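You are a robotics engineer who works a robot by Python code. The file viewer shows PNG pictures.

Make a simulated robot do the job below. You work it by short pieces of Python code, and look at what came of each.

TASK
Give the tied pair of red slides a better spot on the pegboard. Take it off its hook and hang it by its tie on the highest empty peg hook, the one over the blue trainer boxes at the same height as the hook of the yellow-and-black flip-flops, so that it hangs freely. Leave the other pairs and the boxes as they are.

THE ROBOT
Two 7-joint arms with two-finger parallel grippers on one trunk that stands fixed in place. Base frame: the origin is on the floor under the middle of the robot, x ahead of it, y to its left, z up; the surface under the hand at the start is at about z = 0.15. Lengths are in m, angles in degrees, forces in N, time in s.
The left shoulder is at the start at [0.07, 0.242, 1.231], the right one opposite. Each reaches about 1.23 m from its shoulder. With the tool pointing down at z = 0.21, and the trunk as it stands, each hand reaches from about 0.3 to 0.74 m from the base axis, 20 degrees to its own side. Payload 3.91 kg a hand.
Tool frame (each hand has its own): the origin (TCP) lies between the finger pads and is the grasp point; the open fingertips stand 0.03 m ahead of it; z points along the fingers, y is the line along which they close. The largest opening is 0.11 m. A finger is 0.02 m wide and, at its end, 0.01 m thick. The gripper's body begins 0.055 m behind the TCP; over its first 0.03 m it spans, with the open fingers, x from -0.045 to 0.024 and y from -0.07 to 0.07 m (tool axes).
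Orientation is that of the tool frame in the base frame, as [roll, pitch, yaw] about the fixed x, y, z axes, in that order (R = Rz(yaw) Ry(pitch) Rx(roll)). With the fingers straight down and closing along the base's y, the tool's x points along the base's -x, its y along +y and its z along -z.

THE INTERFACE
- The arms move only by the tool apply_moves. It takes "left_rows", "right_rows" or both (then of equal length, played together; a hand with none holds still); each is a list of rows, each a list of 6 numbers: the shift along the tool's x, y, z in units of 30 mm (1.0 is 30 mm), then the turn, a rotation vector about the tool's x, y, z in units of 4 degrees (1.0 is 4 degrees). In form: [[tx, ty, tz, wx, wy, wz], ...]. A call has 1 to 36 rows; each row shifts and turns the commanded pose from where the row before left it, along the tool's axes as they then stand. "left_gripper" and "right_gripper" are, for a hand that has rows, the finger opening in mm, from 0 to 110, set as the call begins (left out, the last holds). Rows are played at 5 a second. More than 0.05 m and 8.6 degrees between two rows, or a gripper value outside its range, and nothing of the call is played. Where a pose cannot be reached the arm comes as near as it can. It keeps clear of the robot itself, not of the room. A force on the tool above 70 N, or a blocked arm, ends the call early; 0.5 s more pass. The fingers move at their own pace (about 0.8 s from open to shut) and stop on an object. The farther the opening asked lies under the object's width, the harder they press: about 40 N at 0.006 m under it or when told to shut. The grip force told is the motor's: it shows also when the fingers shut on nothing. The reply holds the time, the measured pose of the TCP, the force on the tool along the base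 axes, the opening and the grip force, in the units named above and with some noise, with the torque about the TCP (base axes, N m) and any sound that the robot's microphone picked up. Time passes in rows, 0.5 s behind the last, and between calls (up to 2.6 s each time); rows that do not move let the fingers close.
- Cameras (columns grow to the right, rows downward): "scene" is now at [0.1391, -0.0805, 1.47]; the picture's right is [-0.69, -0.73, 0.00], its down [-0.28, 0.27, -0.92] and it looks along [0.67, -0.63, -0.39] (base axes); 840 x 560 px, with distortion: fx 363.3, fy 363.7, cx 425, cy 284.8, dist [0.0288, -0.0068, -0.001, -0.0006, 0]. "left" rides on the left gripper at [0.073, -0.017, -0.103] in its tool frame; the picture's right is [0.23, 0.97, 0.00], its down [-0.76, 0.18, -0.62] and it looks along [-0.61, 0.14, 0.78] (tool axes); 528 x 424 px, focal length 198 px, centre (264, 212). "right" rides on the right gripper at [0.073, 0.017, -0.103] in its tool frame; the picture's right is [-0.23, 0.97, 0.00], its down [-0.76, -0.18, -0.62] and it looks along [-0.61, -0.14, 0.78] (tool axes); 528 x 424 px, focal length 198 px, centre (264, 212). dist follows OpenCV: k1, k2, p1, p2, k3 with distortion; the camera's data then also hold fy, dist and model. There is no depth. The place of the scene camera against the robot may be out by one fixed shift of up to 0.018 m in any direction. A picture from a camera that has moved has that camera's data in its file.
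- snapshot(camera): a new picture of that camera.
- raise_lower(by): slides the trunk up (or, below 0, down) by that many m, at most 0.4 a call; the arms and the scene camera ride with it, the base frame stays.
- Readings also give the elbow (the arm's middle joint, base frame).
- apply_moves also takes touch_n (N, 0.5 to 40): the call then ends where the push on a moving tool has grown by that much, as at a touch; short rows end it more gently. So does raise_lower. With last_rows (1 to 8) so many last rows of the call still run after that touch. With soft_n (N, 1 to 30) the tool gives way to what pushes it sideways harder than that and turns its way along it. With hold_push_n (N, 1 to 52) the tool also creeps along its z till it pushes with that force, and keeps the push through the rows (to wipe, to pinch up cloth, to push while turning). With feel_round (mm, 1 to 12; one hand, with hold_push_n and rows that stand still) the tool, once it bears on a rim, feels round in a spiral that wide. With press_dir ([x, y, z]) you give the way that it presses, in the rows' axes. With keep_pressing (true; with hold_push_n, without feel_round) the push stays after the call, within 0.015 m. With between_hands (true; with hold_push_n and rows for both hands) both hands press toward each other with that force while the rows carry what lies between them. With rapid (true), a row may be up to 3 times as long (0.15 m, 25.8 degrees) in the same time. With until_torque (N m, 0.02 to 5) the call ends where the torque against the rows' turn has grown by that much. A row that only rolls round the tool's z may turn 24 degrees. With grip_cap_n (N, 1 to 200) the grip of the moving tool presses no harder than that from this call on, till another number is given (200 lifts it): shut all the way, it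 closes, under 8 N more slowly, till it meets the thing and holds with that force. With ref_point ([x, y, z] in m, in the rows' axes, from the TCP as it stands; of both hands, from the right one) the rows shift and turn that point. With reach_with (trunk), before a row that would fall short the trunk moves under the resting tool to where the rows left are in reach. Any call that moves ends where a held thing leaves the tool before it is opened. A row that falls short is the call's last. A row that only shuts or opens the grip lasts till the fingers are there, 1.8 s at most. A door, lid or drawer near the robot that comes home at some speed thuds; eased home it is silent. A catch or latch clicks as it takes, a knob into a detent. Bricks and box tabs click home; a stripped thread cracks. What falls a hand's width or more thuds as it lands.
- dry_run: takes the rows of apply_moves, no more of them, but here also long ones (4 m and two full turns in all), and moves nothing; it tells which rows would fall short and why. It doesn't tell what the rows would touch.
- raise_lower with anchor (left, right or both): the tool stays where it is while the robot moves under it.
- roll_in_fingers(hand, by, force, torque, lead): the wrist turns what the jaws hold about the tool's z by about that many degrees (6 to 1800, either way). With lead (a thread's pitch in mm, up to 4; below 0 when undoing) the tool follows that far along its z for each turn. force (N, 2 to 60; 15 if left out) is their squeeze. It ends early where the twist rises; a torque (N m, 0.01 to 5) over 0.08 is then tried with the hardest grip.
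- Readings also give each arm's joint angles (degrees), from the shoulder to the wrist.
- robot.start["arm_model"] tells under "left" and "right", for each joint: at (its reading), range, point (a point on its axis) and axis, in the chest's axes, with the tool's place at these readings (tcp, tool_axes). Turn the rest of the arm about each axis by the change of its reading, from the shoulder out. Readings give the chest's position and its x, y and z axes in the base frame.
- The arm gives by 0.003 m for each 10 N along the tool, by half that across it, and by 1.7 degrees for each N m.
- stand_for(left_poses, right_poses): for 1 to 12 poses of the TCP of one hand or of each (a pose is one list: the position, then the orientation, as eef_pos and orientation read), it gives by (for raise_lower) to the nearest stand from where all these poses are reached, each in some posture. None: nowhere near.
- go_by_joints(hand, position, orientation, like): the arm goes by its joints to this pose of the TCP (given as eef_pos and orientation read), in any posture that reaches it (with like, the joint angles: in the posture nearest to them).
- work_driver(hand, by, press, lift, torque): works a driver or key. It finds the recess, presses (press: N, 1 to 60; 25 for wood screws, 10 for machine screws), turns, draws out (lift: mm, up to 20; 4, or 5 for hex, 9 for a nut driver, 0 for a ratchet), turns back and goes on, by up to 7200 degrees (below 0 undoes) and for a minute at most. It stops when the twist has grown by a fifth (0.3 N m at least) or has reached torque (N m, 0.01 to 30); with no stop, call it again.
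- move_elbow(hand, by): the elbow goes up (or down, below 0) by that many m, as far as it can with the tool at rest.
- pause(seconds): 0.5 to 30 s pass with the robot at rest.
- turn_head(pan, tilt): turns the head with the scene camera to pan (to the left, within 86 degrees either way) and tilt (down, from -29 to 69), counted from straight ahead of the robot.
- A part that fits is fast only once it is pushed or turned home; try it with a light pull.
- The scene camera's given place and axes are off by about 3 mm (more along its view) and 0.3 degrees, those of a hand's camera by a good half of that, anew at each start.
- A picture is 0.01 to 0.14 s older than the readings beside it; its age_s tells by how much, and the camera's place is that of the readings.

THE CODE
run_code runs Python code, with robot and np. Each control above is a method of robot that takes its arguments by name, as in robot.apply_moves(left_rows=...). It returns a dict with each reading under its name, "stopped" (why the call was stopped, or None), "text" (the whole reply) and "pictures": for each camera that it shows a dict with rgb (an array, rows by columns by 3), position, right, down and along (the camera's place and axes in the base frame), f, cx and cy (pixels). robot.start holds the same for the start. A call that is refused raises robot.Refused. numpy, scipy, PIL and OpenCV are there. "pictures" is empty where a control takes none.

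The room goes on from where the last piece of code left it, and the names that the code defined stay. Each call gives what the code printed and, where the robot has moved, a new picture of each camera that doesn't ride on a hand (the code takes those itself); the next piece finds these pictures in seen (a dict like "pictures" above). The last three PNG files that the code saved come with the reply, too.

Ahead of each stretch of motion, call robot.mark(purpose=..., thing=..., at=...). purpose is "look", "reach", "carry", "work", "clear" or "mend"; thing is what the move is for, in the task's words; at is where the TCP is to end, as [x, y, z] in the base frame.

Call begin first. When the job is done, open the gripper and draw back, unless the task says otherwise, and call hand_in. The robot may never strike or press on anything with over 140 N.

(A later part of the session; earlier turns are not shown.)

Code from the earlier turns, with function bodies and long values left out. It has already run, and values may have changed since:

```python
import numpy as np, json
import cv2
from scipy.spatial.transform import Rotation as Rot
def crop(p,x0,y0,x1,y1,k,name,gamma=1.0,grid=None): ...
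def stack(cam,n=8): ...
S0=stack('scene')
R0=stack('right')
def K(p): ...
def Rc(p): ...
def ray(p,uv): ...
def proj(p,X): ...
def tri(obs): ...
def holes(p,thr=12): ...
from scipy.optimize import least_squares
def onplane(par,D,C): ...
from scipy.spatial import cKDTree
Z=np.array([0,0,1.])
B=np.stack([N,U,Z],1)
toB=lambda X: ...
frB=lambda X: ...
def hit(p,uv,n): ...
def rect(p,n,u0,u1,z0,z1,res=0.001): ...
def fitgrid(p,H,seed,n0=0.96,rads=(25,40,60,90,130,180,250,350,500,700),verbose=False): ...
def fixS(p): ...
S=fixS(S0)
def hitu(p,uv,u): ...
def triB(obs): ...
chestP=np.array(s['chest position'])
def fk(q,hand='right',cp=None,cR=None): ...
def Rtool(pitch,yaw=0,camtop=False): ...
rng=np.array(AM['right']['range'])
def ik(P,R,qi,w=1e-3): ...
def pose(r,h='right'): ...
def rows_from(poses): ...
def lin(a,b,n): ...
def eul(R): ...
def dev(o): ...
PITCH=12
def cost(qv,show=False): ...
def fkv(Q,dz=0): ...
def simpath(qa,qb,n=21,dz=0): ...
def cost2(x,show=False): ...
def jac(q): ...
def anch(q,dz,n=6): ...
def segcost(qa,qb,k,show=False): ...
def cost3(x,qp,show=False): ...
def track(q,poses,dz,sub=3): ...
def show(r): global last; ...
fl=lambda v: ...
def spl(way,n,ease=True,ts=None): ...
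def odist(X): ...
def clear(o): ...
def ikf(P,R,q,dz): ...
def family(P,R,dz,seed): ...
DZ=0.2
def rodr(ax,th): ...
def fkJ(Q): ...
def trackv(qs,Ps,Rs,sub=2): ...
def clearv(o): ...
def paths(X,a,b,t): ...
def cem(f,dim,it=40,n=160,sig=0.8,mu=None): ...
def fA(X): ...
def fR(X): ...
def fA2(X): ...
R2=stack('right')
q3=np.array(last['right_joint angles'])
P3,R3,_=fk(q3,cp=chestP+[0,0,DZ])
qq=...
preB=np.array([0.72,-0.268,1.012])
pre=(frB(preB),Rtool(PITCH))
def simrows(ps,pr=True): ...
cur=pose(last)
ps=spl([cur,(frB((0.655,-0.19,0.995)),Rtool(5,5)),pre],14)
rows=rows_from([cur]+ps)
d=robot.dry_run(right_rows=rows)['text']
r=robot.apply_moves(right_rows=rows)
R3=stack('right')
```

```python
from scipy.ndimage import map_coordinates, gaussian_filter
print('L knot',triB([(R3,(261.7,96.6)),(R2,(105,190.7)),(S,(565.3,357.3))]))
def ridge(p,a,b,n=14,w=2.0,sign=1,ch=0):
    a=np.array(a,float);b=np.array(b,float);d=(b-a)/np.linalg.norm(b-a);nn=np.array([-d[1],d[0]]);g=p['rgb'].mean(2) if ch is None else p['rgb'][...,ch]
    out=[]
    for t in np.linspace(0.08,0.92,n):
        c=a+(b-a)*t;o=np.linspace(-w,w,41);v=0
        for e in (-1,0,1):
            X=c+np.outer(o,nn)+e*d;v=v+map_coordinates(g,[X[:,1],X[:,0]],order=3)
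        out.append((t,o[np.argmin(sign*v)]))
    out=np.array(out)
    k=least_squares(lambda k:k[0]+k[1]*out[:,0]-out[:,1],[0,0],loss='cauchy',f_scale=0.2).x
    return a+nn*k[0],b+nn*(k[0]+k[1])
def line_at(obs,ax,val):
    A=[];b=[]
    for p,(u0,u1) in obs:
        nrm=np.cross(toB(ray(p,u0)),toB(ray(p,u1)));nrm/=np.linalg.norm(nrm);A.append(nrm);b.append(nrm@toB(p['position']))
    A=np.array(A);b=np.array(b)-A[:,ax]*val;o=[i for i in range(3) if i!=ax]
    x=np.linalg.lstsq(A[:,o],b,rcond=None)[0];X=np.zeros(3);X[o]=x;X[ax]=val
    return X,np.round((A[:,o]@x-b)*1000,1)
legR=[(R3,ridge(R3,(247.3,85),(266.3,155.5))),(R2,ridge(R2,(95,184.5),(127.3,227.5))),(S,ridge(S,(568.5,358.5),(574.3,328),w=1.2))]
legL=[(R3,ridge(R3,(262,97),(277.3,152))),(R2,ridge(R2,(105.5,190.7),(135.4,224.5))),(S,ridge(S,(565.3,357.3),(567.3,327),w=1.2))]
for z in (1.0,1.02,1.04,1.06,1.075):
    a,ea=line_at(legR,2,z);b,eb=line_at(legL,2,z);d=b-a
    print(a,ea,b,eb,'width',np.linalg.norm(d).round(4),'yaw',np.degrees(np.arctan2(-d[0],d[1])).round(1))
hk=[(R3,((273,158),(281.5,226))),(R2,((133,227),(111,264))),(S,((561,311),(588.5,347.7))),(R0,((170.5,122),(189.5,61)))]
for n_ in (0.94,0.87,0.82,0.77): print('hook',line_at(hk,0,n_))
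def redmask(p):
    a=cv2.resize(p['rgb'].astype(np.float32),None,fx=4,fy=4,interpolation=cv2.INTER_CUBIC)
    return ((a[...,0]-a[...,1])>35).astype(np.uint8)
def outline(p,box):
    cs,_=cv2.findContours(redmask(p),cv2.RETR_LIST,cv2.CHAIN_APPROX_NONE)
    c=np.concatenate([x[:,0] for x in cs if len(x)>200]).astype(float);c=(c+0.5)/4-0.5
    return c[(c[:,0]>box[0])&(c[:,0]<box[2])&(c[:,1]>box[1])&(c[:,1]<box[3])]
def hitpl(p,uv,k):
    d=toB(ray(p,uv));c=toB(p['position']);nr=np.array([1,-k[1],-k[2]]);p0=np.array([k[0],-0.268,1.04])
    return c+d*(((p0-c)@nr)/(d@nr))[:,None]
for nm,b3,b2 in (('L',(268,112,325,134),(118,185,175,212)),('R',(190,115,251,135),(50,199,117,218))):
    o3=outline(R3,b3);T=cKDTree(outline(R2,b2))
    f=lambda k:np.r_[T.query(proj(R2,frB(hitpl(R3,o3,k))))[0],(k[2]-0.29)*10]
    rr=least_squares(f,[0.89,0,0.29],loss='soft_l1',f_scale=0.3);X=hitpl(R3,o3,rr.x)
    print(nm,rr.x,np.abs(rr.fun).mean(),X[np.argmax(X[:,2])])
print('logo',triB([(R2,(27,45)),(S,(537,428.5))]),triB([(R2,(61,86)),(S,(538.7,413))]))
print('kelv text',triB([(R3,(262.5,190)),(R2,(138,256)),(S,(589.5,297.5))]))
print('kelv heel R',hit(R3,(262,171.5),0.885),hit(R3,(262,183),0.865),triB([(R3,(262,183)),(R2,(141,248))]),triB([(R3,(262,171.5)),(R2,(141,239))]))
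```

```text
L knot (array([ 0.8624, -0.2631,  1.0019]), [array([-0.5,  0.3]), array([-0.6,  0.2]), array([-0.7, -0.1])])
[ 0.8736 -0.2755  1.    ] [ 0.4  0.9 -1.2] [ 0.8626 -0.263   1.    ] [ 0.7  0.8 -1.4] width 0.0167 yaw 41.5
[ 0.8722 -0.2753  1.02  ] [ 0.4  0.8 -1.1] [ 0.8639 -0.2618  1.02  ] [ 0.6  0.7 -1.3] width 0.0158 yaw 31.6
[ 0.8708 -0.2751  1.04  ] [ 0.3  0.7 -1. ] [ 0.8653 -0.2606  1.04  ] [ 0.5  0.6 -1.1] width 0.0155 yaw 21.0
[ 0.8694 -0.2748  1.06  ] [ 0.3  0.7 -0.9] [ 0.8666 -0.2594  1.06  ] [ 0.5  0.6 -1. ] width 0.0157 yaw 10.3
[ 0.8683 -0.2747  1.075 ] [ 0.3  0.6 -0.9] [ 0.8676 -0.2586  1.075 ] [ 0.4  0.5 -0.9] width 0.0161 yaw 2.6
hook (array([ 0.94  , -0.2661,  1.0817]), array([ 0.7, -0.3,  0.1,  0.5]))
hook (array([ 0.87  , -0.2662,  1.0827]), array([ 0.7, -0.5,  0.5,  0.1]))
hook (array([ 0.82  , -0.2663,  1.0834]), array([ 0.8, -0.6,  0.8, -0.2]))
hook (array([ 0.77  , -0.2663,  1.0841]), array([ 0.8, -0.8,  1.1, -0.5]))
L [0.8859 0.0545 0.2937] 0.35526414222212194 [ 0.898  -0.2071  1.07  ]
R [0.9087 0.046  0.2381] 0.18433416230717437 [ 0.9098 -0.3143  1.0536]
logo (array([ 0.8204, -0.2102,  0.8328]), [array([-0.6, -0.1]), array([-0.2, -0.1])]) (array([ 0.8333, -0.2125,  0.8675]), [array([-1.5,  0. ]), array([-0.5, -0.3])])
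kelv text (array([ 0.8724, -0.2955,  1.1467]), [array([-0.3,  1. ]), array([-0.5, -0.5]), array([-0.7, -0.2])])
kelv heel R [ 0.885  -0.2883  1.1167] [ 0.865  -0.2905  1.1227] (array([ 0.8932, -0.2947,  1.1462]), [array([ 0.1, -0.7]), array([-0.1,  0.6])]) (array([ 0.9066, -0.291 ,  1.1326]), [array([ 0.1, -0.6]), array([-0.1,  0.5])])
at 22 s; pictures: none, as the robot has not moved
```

```python
def unit(v): v=np.array(v,float);return v/np.linalg.norm(v)
dR=line_at(legR,2,1.07)[0]-line_at(legR,2,1.0)[0];dL=line_at(legL,2,1.07)[0]-line_at(legL,2,1.0)[0]
yb=unit(np.cross(dR,dL));yb*=np.sign(yb[1]);print(yb)
yb=unit([-0.33,0.944,-0.034])
h=unit([yb[1],-yb[0],0]);up=np.cross(h,yb)
zb=np.cos(np.radians(14))*h+np.sin(np.radians(14))*up
RG=B@np.stack([np.cross(yb,zb),yb,zb],1)
cG=(line_at(legR,2,1.04)[0]+line_at(legL,2,1.04)[0])/2;print(cG,zb)
G=(frB(cG-0.018*zb),RG)
cur=pose(last)
ps=spl([cur,(G[0]-0.04*RG[:,2],RG),G],14)
simrows(ps)
rows=rows_from([cur]+ps)
d=robot.dry_run(right_rows=rows)['text'];print(d);assert d.startswith('every')
robot.mark(purpose='reach',thing='tie of the red slides',at=fl(G[0]))
r=robot.apply_moves(right_rows=rows,right_gripper=34);show(r)
R4=stack('right');S4=fixS(stack('scene'));crop(R4,140,30,400,280,4,'a.png',0.7,20);crop(S4,470,290,590,420,8,'b.png',0.6,10)
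for z in (1.0,1.04,1.075): print(proj(R4,frB(line_at(legR,2,z)[0])),proj(R4,frB(line_at(legL,2,z)[0])))
```

```text
[-0.3327  0.9424 -0.0335]
[ 0.868  -0.2678  1.04  ] [0.9132 0.328  0.2418]
[[-52.    24.    28.   121.    94.    42.   -57.     0.72  -0.27   1.02   0.54  -0.28   0.98   0.13  -0.55   1.11  -0.29  -0.48]
 [-55.    31.    30.   117.    87.    39.   -44.     0.76  -0.29   1.02   0.58  -0.32   0.98   0.18  -0.58   1.14  -0.28  -0.54]
 [-57.    38.    30.   112.    80.    39.   -31.     0.79  -0.29   1.03   0.62  -0.35   0.98   0.23  -0.6    1.18  -0.26  -0.59]
 [-55.    42.    30.   110.    80.    38.   -29.     0.83  -0.28   1.04   0.66  -0.35   0.99   0.27  -0.6    1.18  -0.23  -0.62]
 [-53.    42.    30.   109.    81.    37.   -30.     0.85  -0.28   1.04   0.67  -0.34   0.99   0.28  -0.6    1.17  -0.22  -0.62]]
every row is in reach
stopped None t 25.6 B [ 0.8503 -0.2736  1.0357] z [0.9143 0.3229 0.2446] y [-0.3246  0.9452 -0.0344] F [-0.1414 -0.1414 -0.9   ] T [-0.     -0.0424  0.02  ] w 0.0346 0.1
 q [-51.4, 39.8, 31.3, 109.4, 78.7, 34.1, -29.4] elbow [ 0.2677 -0.5844  1.1543] chest [0.0066, -0.0046, 1.4299] left [0.4715 0.4357 1.5334]
right joints allow a turn about the tool's z of [200.0, -260.0]
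[234.3651 136.8338] [261.7463 137.7177]
[253.0709 188.385 ] [274.5507 185.1697]
[263.9948 218.49  ] [281.6072 211.3204]
at 26 s; pictures: scene, a.png, b.png
```

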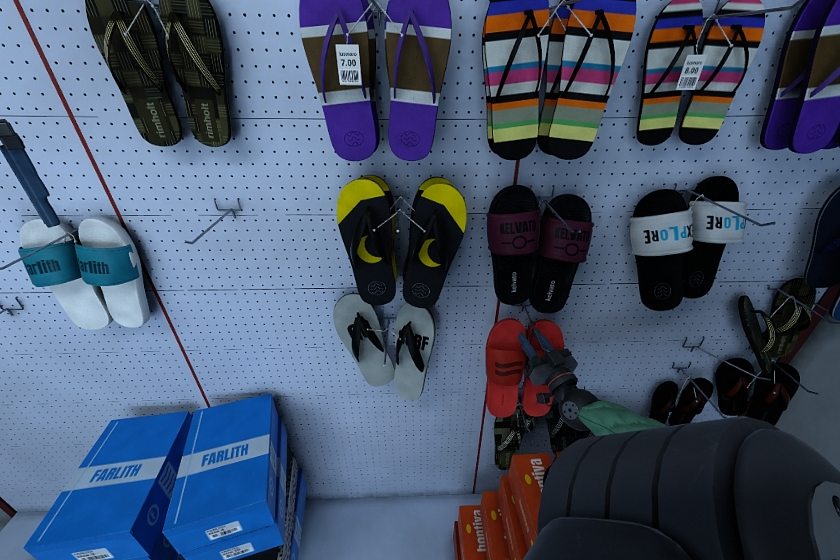

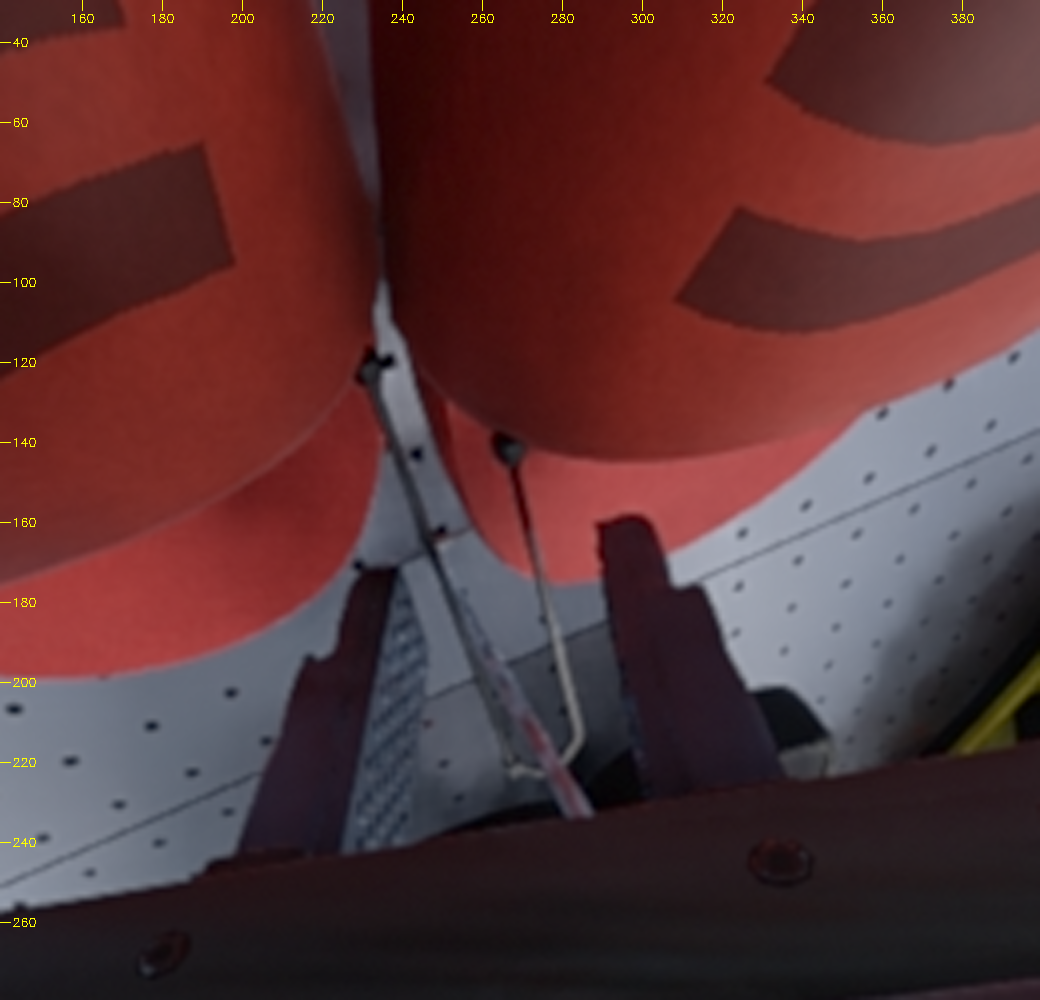

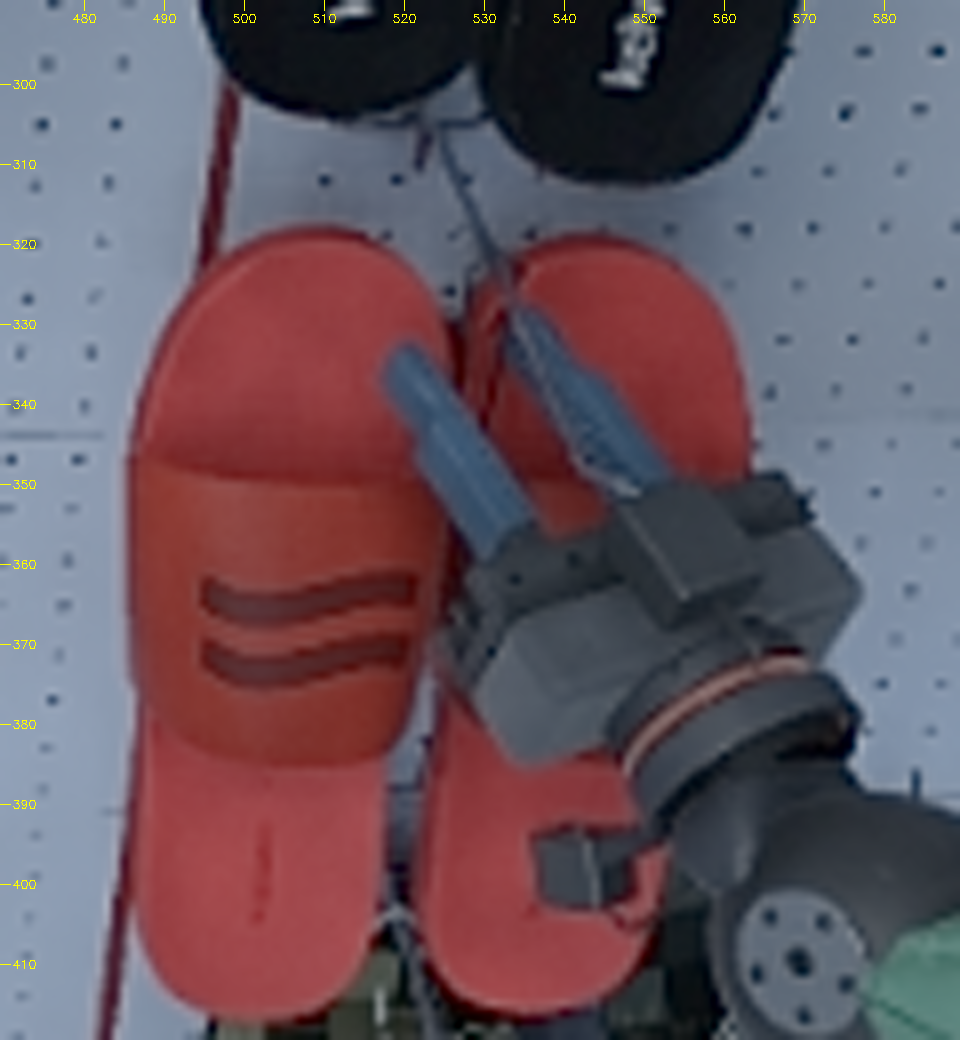

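```python
pG,RGm=pose(last)
TIE={}
for nm,o in dict(Rk=[(R4,(231.7,122)),(R3,(247.3,84)),(R2,(94.3,184))],Lk=[(R4,(266.7,142)),(R3,(261.7,96.6)),(R2,(105,190.7))],
                 Rs=[(R4,(268,222)),(R3,(266.3,156.5)),(R2,(127.6,228))],Ls=[(R4,(284.3,213.5)),(R3,(277.3,153)),(R2,(135.4,225))],
                 top=[(R4,(276,223.5)),(R3,(272.5,158)),(R2,(133.5,229.7))]).items():
    X,e=tri(o);TIE[nm]=RGm.T@(X-pG);print(nm,toB(X),TIE[nm],e)
for a,b in (('Rk','Rs'),('Lk','Ls')):
    t=TIE[a][0]/(TIE[a][0]-TIE[b][0]);x=TIE[a]+(TIE[b]-TIE[a])*t;print(x);assert 0.008<x[2]<0.024 and abs(x[1])<0.012
robot.mark(purpose='reach',thing='tie of the red slides',at=fl(pG))
r=robot.apply_moves(right_rows=[[0]*6]*6,right_gripper=0,grip_cap_n=16);show(r)
R5=stack('right');S5=fixS(stack('scene'));crop(R5,140,30,400,280,4,'a.png',0.7,20);crop(S5,470,290,590,420,8,'b.png',0.6,10)
```

```text
Rk [ 0.8701 -0.2746  0.9893] [ 0.0497 -0.0058  0.0065] [array([-0.2, -1.3]), array([0.1, 0.1]), array([-0. ,  0.3])]
Lk [ 0.8608 -0.2617  1.0016] [0.0361 0.009  0.0051] [array([-0.9, -0.9]), array([0.8, 0.3]), array([-0.3,  0.2])]
Rs [ 0.8662 -0.2731  1.0786] [-0.0377 -0.0062  0.0252] [array([-0.6, -0.1]), array([0.6, 0.1]), array([-0.2,  0. ])]
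Ls [ 0.866  -0.2576  1.0771] [-0.0355  0.0085  0.0297] [array([-0.6,  0.1]), array([0.6, 0.3]), array([-0.2, -0.2])]
top [ 0.8663 -0.2661  1.0848] [-0.0433  0.0002  0.029 ] [array([-0.2, -1. ]), array([0.3, 1.1]), array([-0.4, -0.3])]
[ 0.     -0.0061  0.0171]
[0.     0.0088 0.0175]
stopped None t 28.0 B [ 0.8502 -0.2733  1.036 ] z [0.9132 0.3259 0.2448] y [-0.3281  0.9441 -0.0331] F [ 0.9192 -1.4849  0.1   ] T [ 0.0495  0.0495 -0.02  ] w 0.0181 12.7
 q [-51.4, 39.7, 31.4, 109.4, 78.8, 34.0, -29.6] elbow [ 0.2695 -0.5845  1.1545] chest [0.0065, -0.0049, 1.43] left [0.4717 0.4356 1.5335]
left_mean force [-0.02, 0.15, 0.03]
right_mean force [-0.16, -0.69, -0.16]
right joints allow a turn about the tool's z of [200.0, -260.0]
at 28 s; pictures: scene, a.png, b.png
```

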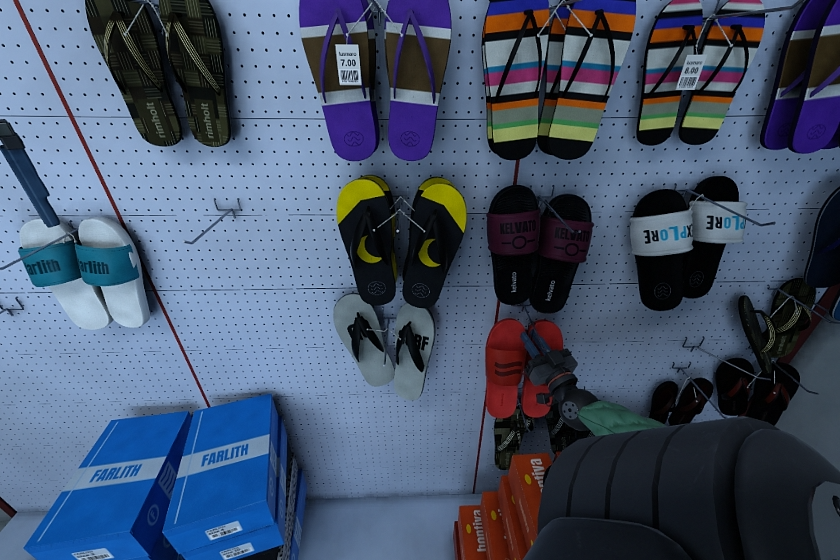

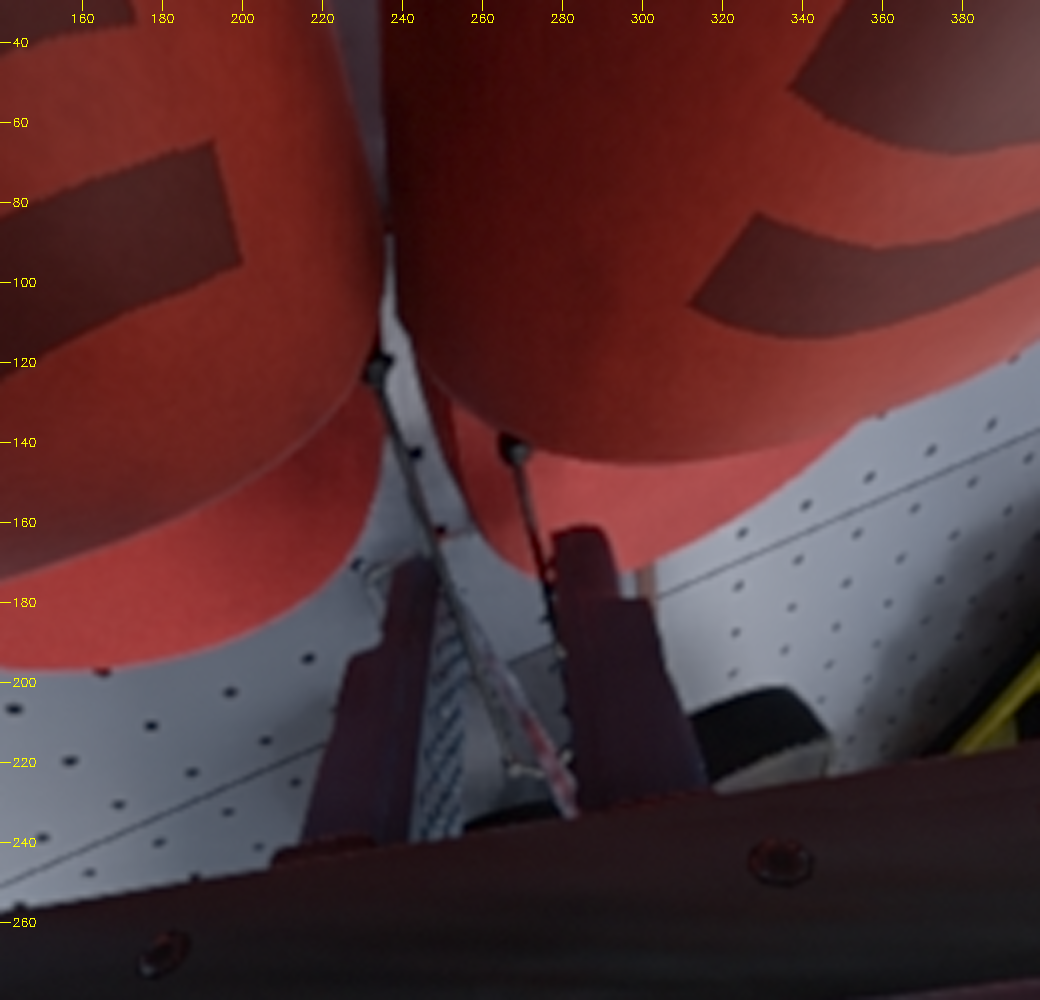

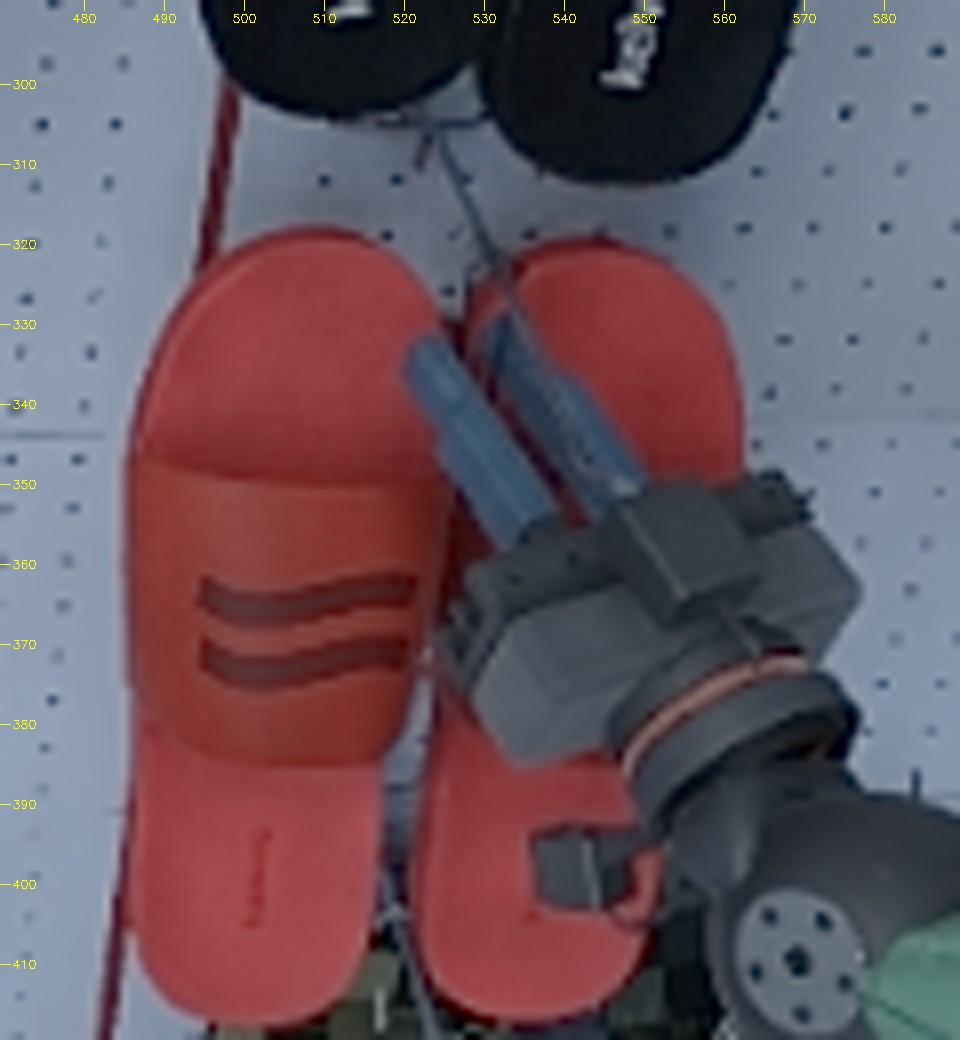

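```python
def shift_rows(R,dB):
    return [fl(np.r_[R.T@frB(d)/0.03,0,0,0]) for d in dB]
p,R=pose(last)
dB=[(0,0,0.002),(0,0,0.003),(-0.001,0,0.003),(-0.003,0,0.002),(-0.005,0,0.001),(-0.007,0,0.0005),(-0.008,0,0.0005),(-0.008,0,0),(-0.007,0,0),(-0.004,0,0),(-0.002,0,0)]+[(0,0,0)]*3
robot.mark(purpose='carry',thing='tied pair of red slides',at=fl(p+frB(np.sum(dB,0))))
r=robot.apply_moves(right_rows=shift_rows(R,dB));show(r)
R6=stack('right');S6=fixS(stack('scene'));crop(R6,140,30,400,280,4,'a.png',0.7,20);crop(S6,470,290,600,430,7,'b.png',0.6,10)
```

```text
stopped None t 30.9 B [ 0.8066 -0.2737  1.0497] z [0.9157 0.3215 0.2412] y [-0.3231  0.9458 -0.0339] F [-0.9192 -0.2121 -3.4   ] T [-0.0141  0.0566  0.01  ] w 0.0181 13.2
 q [-53.2, 34.0, 33.9, 114.7, 76.0, 31.0, -30.2] elbow [ 0.2132 -0.5841  1.1441] chest [0.0076, -0.0056, 1.4297] left [0.4716 0.4342 1.5331]
left_mean force [0.08, 0.08, -0.17]
right_mean force [-0.13, 0.07, -3.14]
right joints allow a turn about the tool's z of [200.0, -270.0]
at 31 s; pictures: scene, a.png, b.png
```

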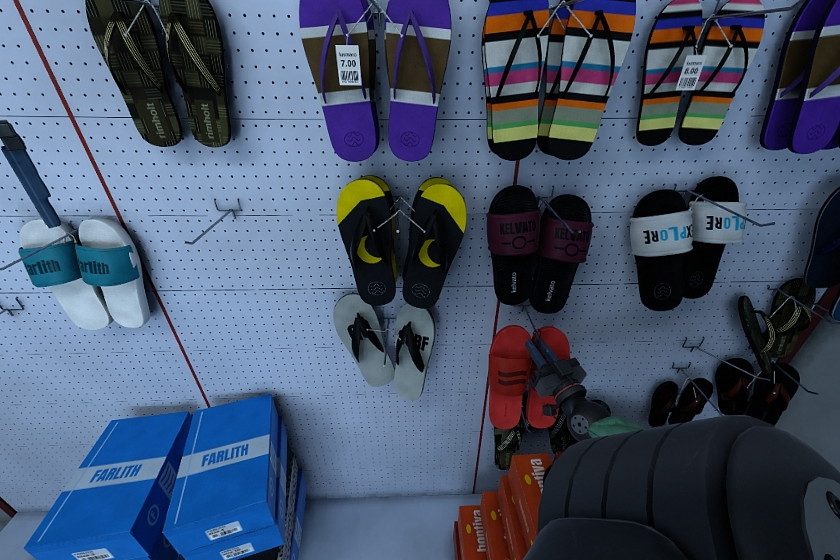

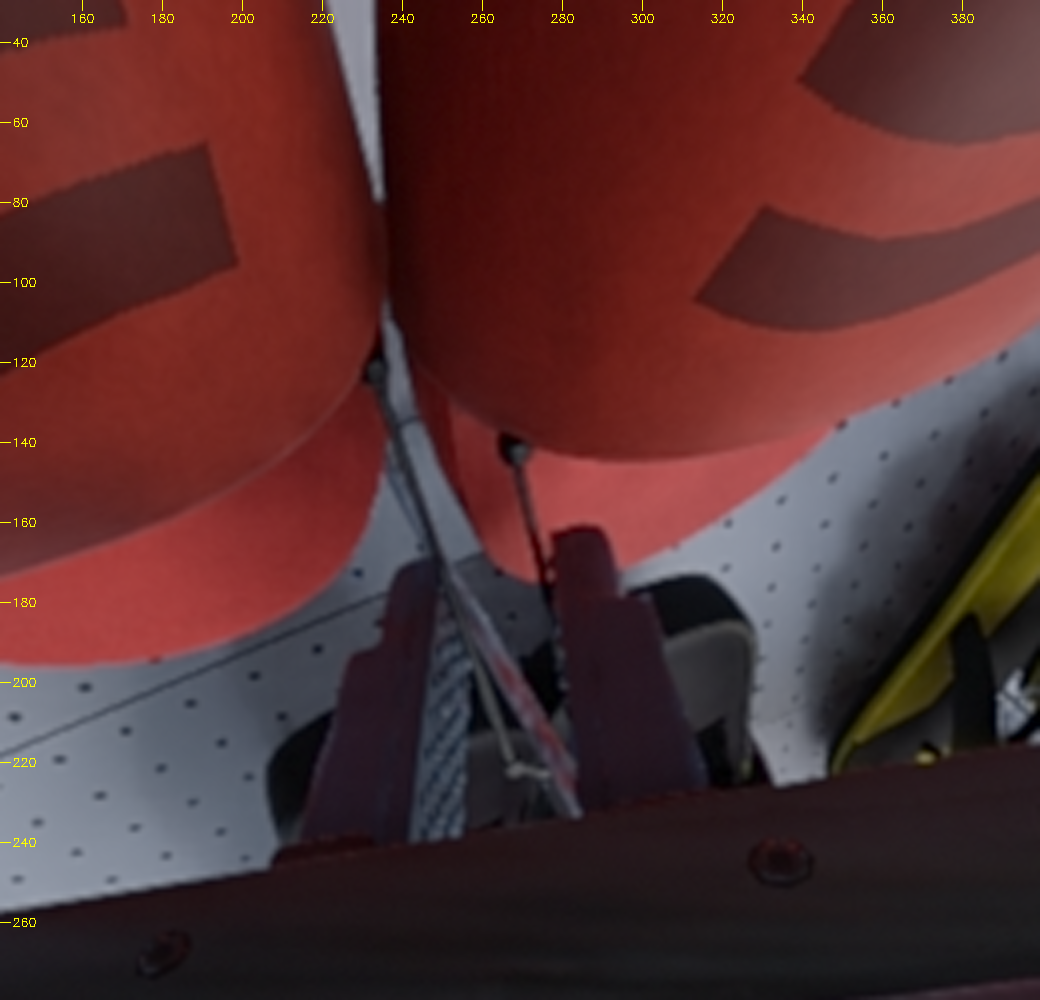

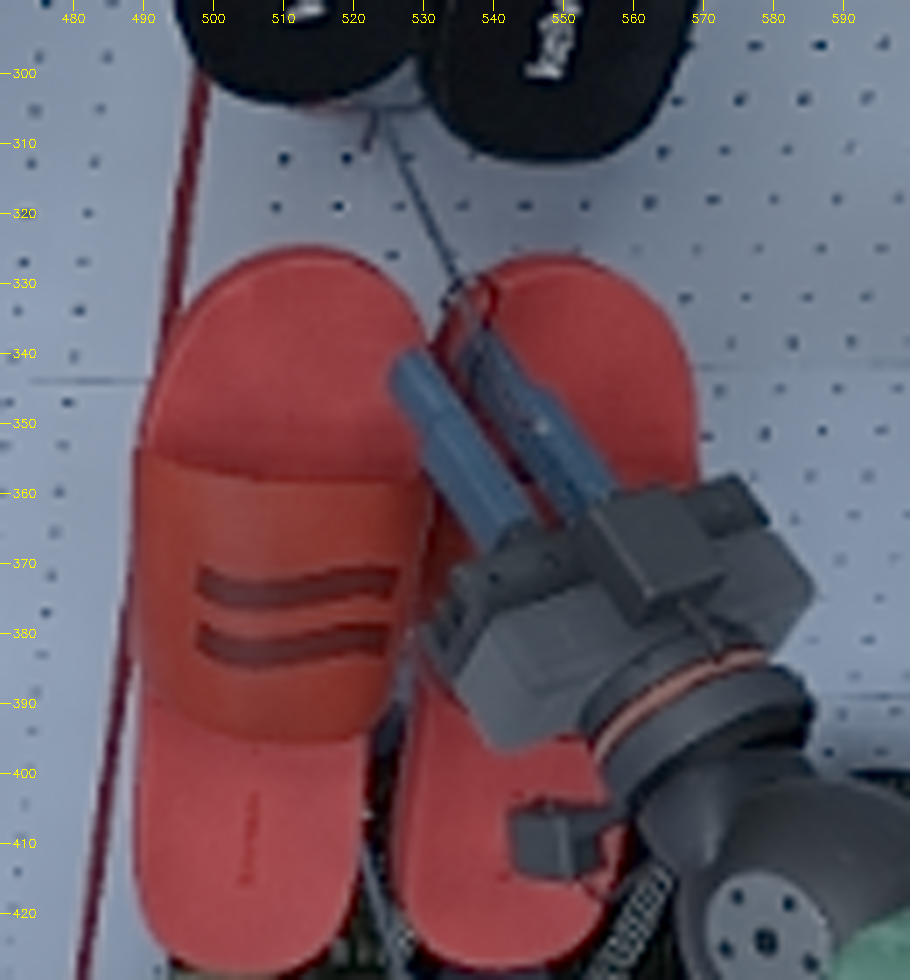

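```python
p,R=pose(last);RH=R.copy()
Et=(TIE['Rs']+TIE['Ls'])/2-0.007*(R.T@Z);print(Et,toB(p+R@Et))
dB=[(-0.003,0,0),(-0.006,0,0),(-0.009,0,0),(-0.010,0,0),(-0.010,0,0.0005),(-0.009,0,0.001),(-0.008,0,0.002),(-0.008,0,0.004),(-0.008,0,0.004),(-0.008,0,0.003),(-0.010,0,0.001),(-0.011,0,0),(-0.011,0,0),(-0.009,0,0),(-0.006,0,0),(-0.003,0,0)]
robot.mark(purpose='carry',thing='tied pair of red slides',at=fl(p+frB(np.sum(dB,0))))
rows=shift_rows(R,dB)
d=robot.dry_run(right_rows=rows)['text'];print(d);assert d.startswith('every')
r=robot.apply_moves(right_rows=rows);show(r)
R7=stack('right');S7=fixS(stack('scene'));crop(R7,140,30,400,280,4,'a.png',0.7,20);crop(S7,470,290,610,450,6,'b.png',0.6,10)
cur=pose(last);print(toB(cur[0]+cur[1]@Et))
EP=lambda b:(frB(b)-RH@Et,RH)
way=[cur]+[EP(b) for b in [(0.655,-0.24,1.105),(0.63,-0.14,1.135),(0.625,0.1,1.245),(0.63,0.33,1.345),(0.652,0.412,1.369),(0.69,0.429,1.372)]]
ps=spl(way,36);simrows(ps)
print(np.round(np.array([toB(p+R@Et) for p,R in ps])[[0,1,2,3,4,5,6,28,29,30,31,32,33,34,35]],3))
rowsC=rows_from([cur]+ps);print(robot.dry_run(right_rows=rowsC)['text'])
```

```text
[-0.0298  0.0014  0.0257] [ 0.8226 -0.2655  1.0848]
every row is in reach
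stopped None t 34.5 B [ 0.6778 -0.2761  1.0656] z [0.9129 0.3245 0.2478] y [-0.326   0.9447 -0.0361] F [-0.3536 -0.0707 -3.1   ] T [0.0212 0.0778 0.01  ] w 0.0181 13.1
 q [-58.8, 18.9, 36.3, 125.7, 61.5, 27.4, -23.2] elbow [ 0.0651 -0.5554  1.1461] chest [0.0048, -0.0029, 1.4296] left [0.4713 0.4342 1.5333]
right joints allow a turn about the tool's z of [200.0, -240.0]
[ 0.6935 -0.2679  1.1008]
[[-59.    16.    35.   129.    61.    26.   -26.     0.64  -0.26   1.07   0.47  -0.32   1.02   0.04  -0.54   1.14  -0.36  -0.41]
 [-55.     9.    32.   135.    62.    20.   -35.     0.61  -0.2    1.09   0.44  -0.26   1.04  -0.    -0.49   1.1   -0.35  -0.35]
 [-44.    -2.    31.   140.    64.     7.   -46.     0.61  -0.12   1.11   0.43  -0.18   1.07  -0.03  -0.38   1.02  -0.28  -0.25]
 [-32.   -15.    32.   144.    58.    -8.   -52.     0.61  -0.05   1.14   0.43  -0.12   1.09  -0.04  -0.22   0.96  -0.18  -0.13]
 [-22.   -24.    30.   146.    48.   -17.   -54.     0.6    0.01   1.17   0.43  -0.05   1.13  -0.04  -0.09   0.96  -0.09  -0.04]
 [-15.   -32.    26.   147.    39.   -22.   -57.     0.6    0.07   1.2    0.43   0.01   1.16  -0.03   0.01   0.97  -0.02   0.03]
 [ -9.   -39.    22.   146.    31.   -25.   -60.     0.6    0.14   1.23   0.43   0.07   1.19  -0.03   0.09   1.     0.04   0.08]
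 [ -4.   -45.    18.   144.    24.   -25.   -63.     0.61   0.2    1.26   0.43   0.14   1.22  -0.03   0.15   1.04   0.08   0.13]
 [  1.   -50.    14.   139.    18.   -22.   -67.     0.61   0.27   1.29   0.43   0.21   1.25  -0.04   0.2    1.08   0.11   0.17]
 [  6.   -55.    12.   133.    13.   -18.   -70.     0.61   0.34   1.32   0.44   0.28   1.27  -0.04   0.24   1.12   0.14   0.19]
 [ 15.   -56.    17.   126.     9.   -15.   -70.     0.64   0.41   1.34   0.46   0.34   1.29  -0.01   0.27   1.14   0.18   0.2 ]
 [ 22.   -55.    22.   122.     8.   -16.   -69.     0.67   0.42   1.34   0.5    0.36   1.29   0.02   0.29   1.14   0.22   0.19]]
[[ 0.688 -0.265  1.101]
 [ 0.678 -0.258  1.102]
 [ 0.663 -0.248  1.104]
 [ 0.648 -0.231  1.107]
 [ 0.638 -0.21   1.112]
 [ 0.633 -0.187  1.119]
 [ 0.631 -0.162  1.127]
 [ 0.63   0.326  1.344]
 [ 0.631  0.352  1.352]
 [ 0.634  0.377  1.36 ]
 [ 0.641  0.399  1.366]
 [ 0.656  0.415  1.37 ]
 [ 0.672  0.423  1.371]
 [ 0.684  0.427  1.372]
 [ 0.69   0.429  1.372]]
right hand would fall short: row 13, 14, 15, 16, 17, 18, 19, 20, 21, 22, 23, 24, 25, 26, 27, 28, 30 (row 13: joint 4 at its end (1 is at the shoulder); short by 0.013 m and 0.0 degrees; another posture of the arm reaches the last pose; with reach_with the robot looks for a place from which the rows are in reach)
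at 35 s; pictures: scene, a.png, b.png
```

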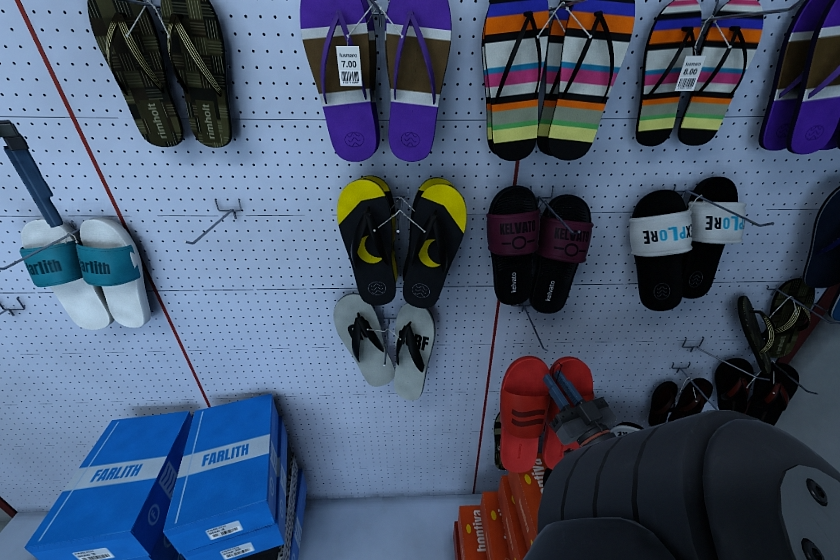

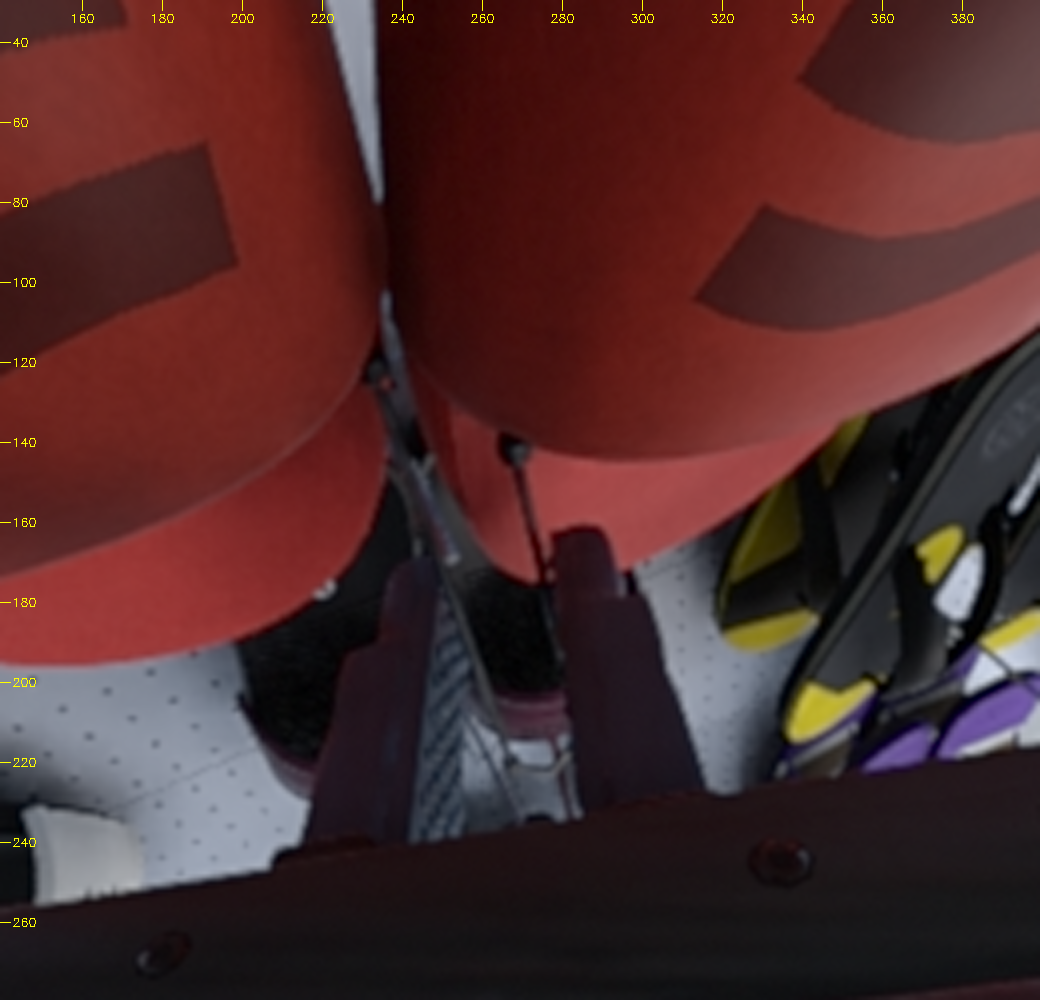

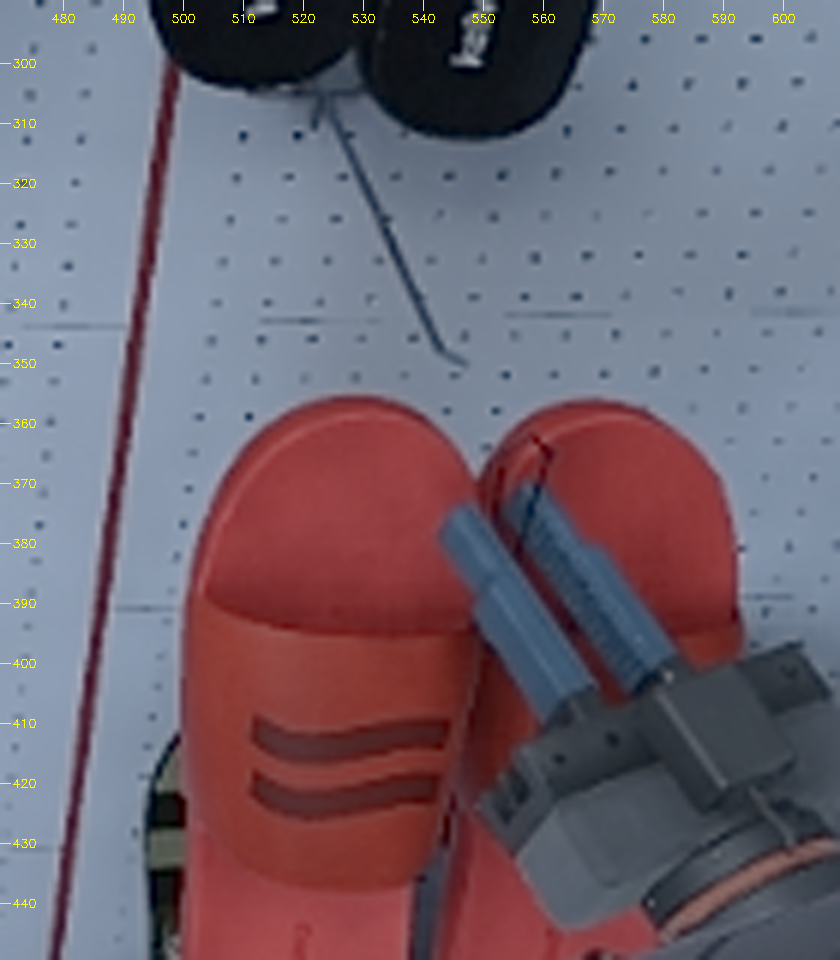

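```python
cur=pose(last);qn=np.array(last['right_joint angles']);off=fk(qn,cp=chestP+[0,0,DZ])[0]-cur[0]
E0=toB(cur[0]+cur[1]@Et);E1=np.array([0.685,0.429,1.372])
nrow=36;v=np.minimum(1,np.minimum(np.arange(1,nrow+1),np.arange(nrow,0,-1))/5.);tc=np.cumsum(v)/v.sum()
# points on the back of the pair, relative to the eye, in board axes as it hung
PP_=np.array([(dn-0.01*(u>0),u,dz+0.013*(u>0)) for dz,dn,us in [(-0.012,0.07,(-0.06,-0.04,0.05,0.07)),(-0.04,0.065,(-0.1,-0.075,-0.05,-0.02,0.02,0.05,0.075,0.1)),(-0.08,0.055,(-0.11,-0.05,-0.01,0.05,0.11)),(-0.14,0.04,(-0.11,-0.05,-0.01,0.05,0.11)),(-0.2,0.02,(-0.1,-0.01,0.1)),(-0.29,0.0,(-0.09,-0.01,0.09))] for u in us])
from scipy.special import comb
def carry(X,yend=0):
    n=len(X);X=X.reshape(n,4,4)
    base=np.array([np.r_[E0+(E1-E0)*t,yend*t] for t in np.linspace(0,1,6)])
    C=np.tile(base,(n,1,1));C[:,1:5]+=X*[0.05,0.1,0.1,15]
    Bz=np.array([comb(5,i)*tc**i*(1-tc)**(5-i) for i in range(6)]).T
    W=np.einsum('ki,nid->nkd',Bz,C)
    Rz=Rot.from_euler('z',W[...,3].reshape(-1,1),degrees=True).as_matrix().reshape(n,nrow,3,3)
    R=Rz@RH;P=frB(W[...,:3])-R@Et
    return P,R,W,W[...,None,:3]+np.einsum('nkij,pj->nkpi',Rz,PP_)
def fC(X,yend):
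    P,R,W,pp=carry(X,yend);Q,O=trackv(qn,P+off,R,sub=1)
    st=np.linalg.norm(np.diff(P,axis=1),axis=2)
    c=st.sum(1)+0.002*np.abs(np.diff(W[...,3],axis=1)).sum(1)+300*(np.diff(P,2,axis=1)**2).sum((1,2))
    hi=rng[:,1]-6;hi[3]=141
    c+=0.02*(np.clip(Q-hi,0,None)+np.clip(rng[:,0]+6-Q,0,None)).sum((1,2))
    lim=np.clip(np.minimum(np.abs(W[...,1]-E0[1]),np.abs(W[...,1]-E1[1]))*0.6+0.01,0,0.04)
    c+=10*np.clip(lim-odist(pp).min(2),0,None).sum(1)
    Eb=frB(O[...,6:9]);c+=1.0*np.clip(0.27-np.linalg.norm(Eb[...,:2],axis=2),0,None).sum(1)
    c+=2*np.clip(E0[2]-0.005-W[...,2],0,None).sum(1)
    return c
resC={}
for yend in (0,-8):
    mu=np.tile([-1.3,0,-0.6,-1.0],4)
    bst=cem(lambda X:fC(X,yend),16,it=60,n=120,sig=0.4,mu=mu);resC[yend]=bst
    P,R,W,pp=carry(bst[1][None],yend);Q,O=trackv(qn,P+off,R,sub=3)
    print(yend,bst[0]);print(np.round(np.c_[Q[0].round(),W[0],frB(O[0,:,6:9]),odist(pp).min(2)[0]][2::3],3))
    print(robot.dry_run(right_rows=rows_from([cur]+list(zip(P[0],R[0]))))['text'])
```

```text
0 1.274663896949174
[[-59.     17.     36.    128.     62.     26.    -25.      0.672  -0.255   1.104   0.276  -0.356  -0.419   1.144   0.024]
 [-60.     12.     33.    134.     61.     24.    -29.      0.63   -0.222   1.12    0.063  -0.37   -0.372   1.14    0.04 ]
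 [-59.      8.     30.    139.     61.     22.    -34.      0.599  -0.178   1.135   1.658  -0.371  -0.34    1.129   0.055]
 [-58.     11.     26.    141.     59.     20.    -34.      0.585  -0.122   1.142   8.014  -0.361  -0.361   1.123   0.062]
 [-57.     21.     21.    141.     57.     19.    -31.      0.585  -0.055   1.145  20.413  -0.328  -0.45    1.126   0.089]
 [-53.     39.     15.    138.     55.     21.    -22.      0.591   0.022   1.153  38.228  -0.24   -0.592   1.154   0.096]
 [-45.     62.      7.    134.     53.     26.     -8.      0.599   0.106   1.176  58.711  -0.082  -0.721   1.225   0.045]
 [-14.     75.    -18.    130.     44.     28.     12.      0.607   0.192   1.22   76.772   0.069  -0.763   1.278   0.074]
 [ 17.     71.    -36.    127.     28.     22.     35.      0.614   0.276   1.283  84.758   0.154  -0.747   1.25    0.072]
 [ 19.     56.    -27.    129.     28.     -3.     31.      0.627   0.352   1.347  72.243   0.204  -0.681   1.141   0.051]
 [ 16.     13.    -14.    131.    -14.    -43.     23.      0.66    0.41    1.378  30.267   0.251  -0.36    0.933   0.033]
 [ 17.    -10.    -12.    122.    -57.    -45.     27.      0.685   0.429   1.372   0.      0.257  -0.145   0.931   0.03 ]]
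every row is in reach
-8 1.211037017163788
[[-58.     13.     36.    131.     63.     24.    -29.      0.665  -0.248   1.115  -1.497  -0.356  -0.39    1.128   0.026]
 [-56.      8.     35.    136.     64.     19.    -35.      0.636  -0.203   1.138  -0.733  -0.353  -0.342   1.105   0.047]
 [-55.     12.     32.    139.     64.     16.    -35.      0.633  -0.15    1.154   6.324  -0.342  -0.373   1.102   0.047]
 [-56.     23.     28.    139.     62.     17.    -29.      0.633  -0.089   1.168  18.99   -0.319  -0.475   1.132   0.073]
 [-58.     41.     25.    139.     59.     22.    -19.      0.627  -0.018   1.185  35.798  -0.253  -0.607   1.191   0.062]
 [-57.     60.     21.    137.     55.     27.     -8.      0.613   0.061   1.207  54.475  -0.129  -0.717   1.259   0.065]
 [-42.     79.      6.    134.     56.     33.     -1.      0.599   0.146   1.234  71.756   0.033  -0.775   1.335   0.067]
 [  4.     75.    -29.    130.     36.     24.     25.      0.595   0.233   1.267  83.189   0.113  -0.76    1.274   0.09 ]
 [ 22.     66.    -38.    127.     29.     14.     35.      0.607   0.315   1.302  82.939   0.185  -0.729   1.22    0.077]
 [ 16.     44.    -21.    128.     23.    -14.     26.      0.636   0.382   1.336  63.602   0.213  -0.608   1.056   0.041]
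 [ 15.      2.    -12.    128.    -26.    -42.     19.      0.672   0.421   1.363  20.271   0.24   -0.254   0.916   0.033]
 [ 16.    -20.     -8.    120.    -71.    -41.     29.      0.685   0.429   1.372  -8.      0.245  -0.055   0.953   0.027]]
every row is in reach
at 35 s; pictures: scene
```

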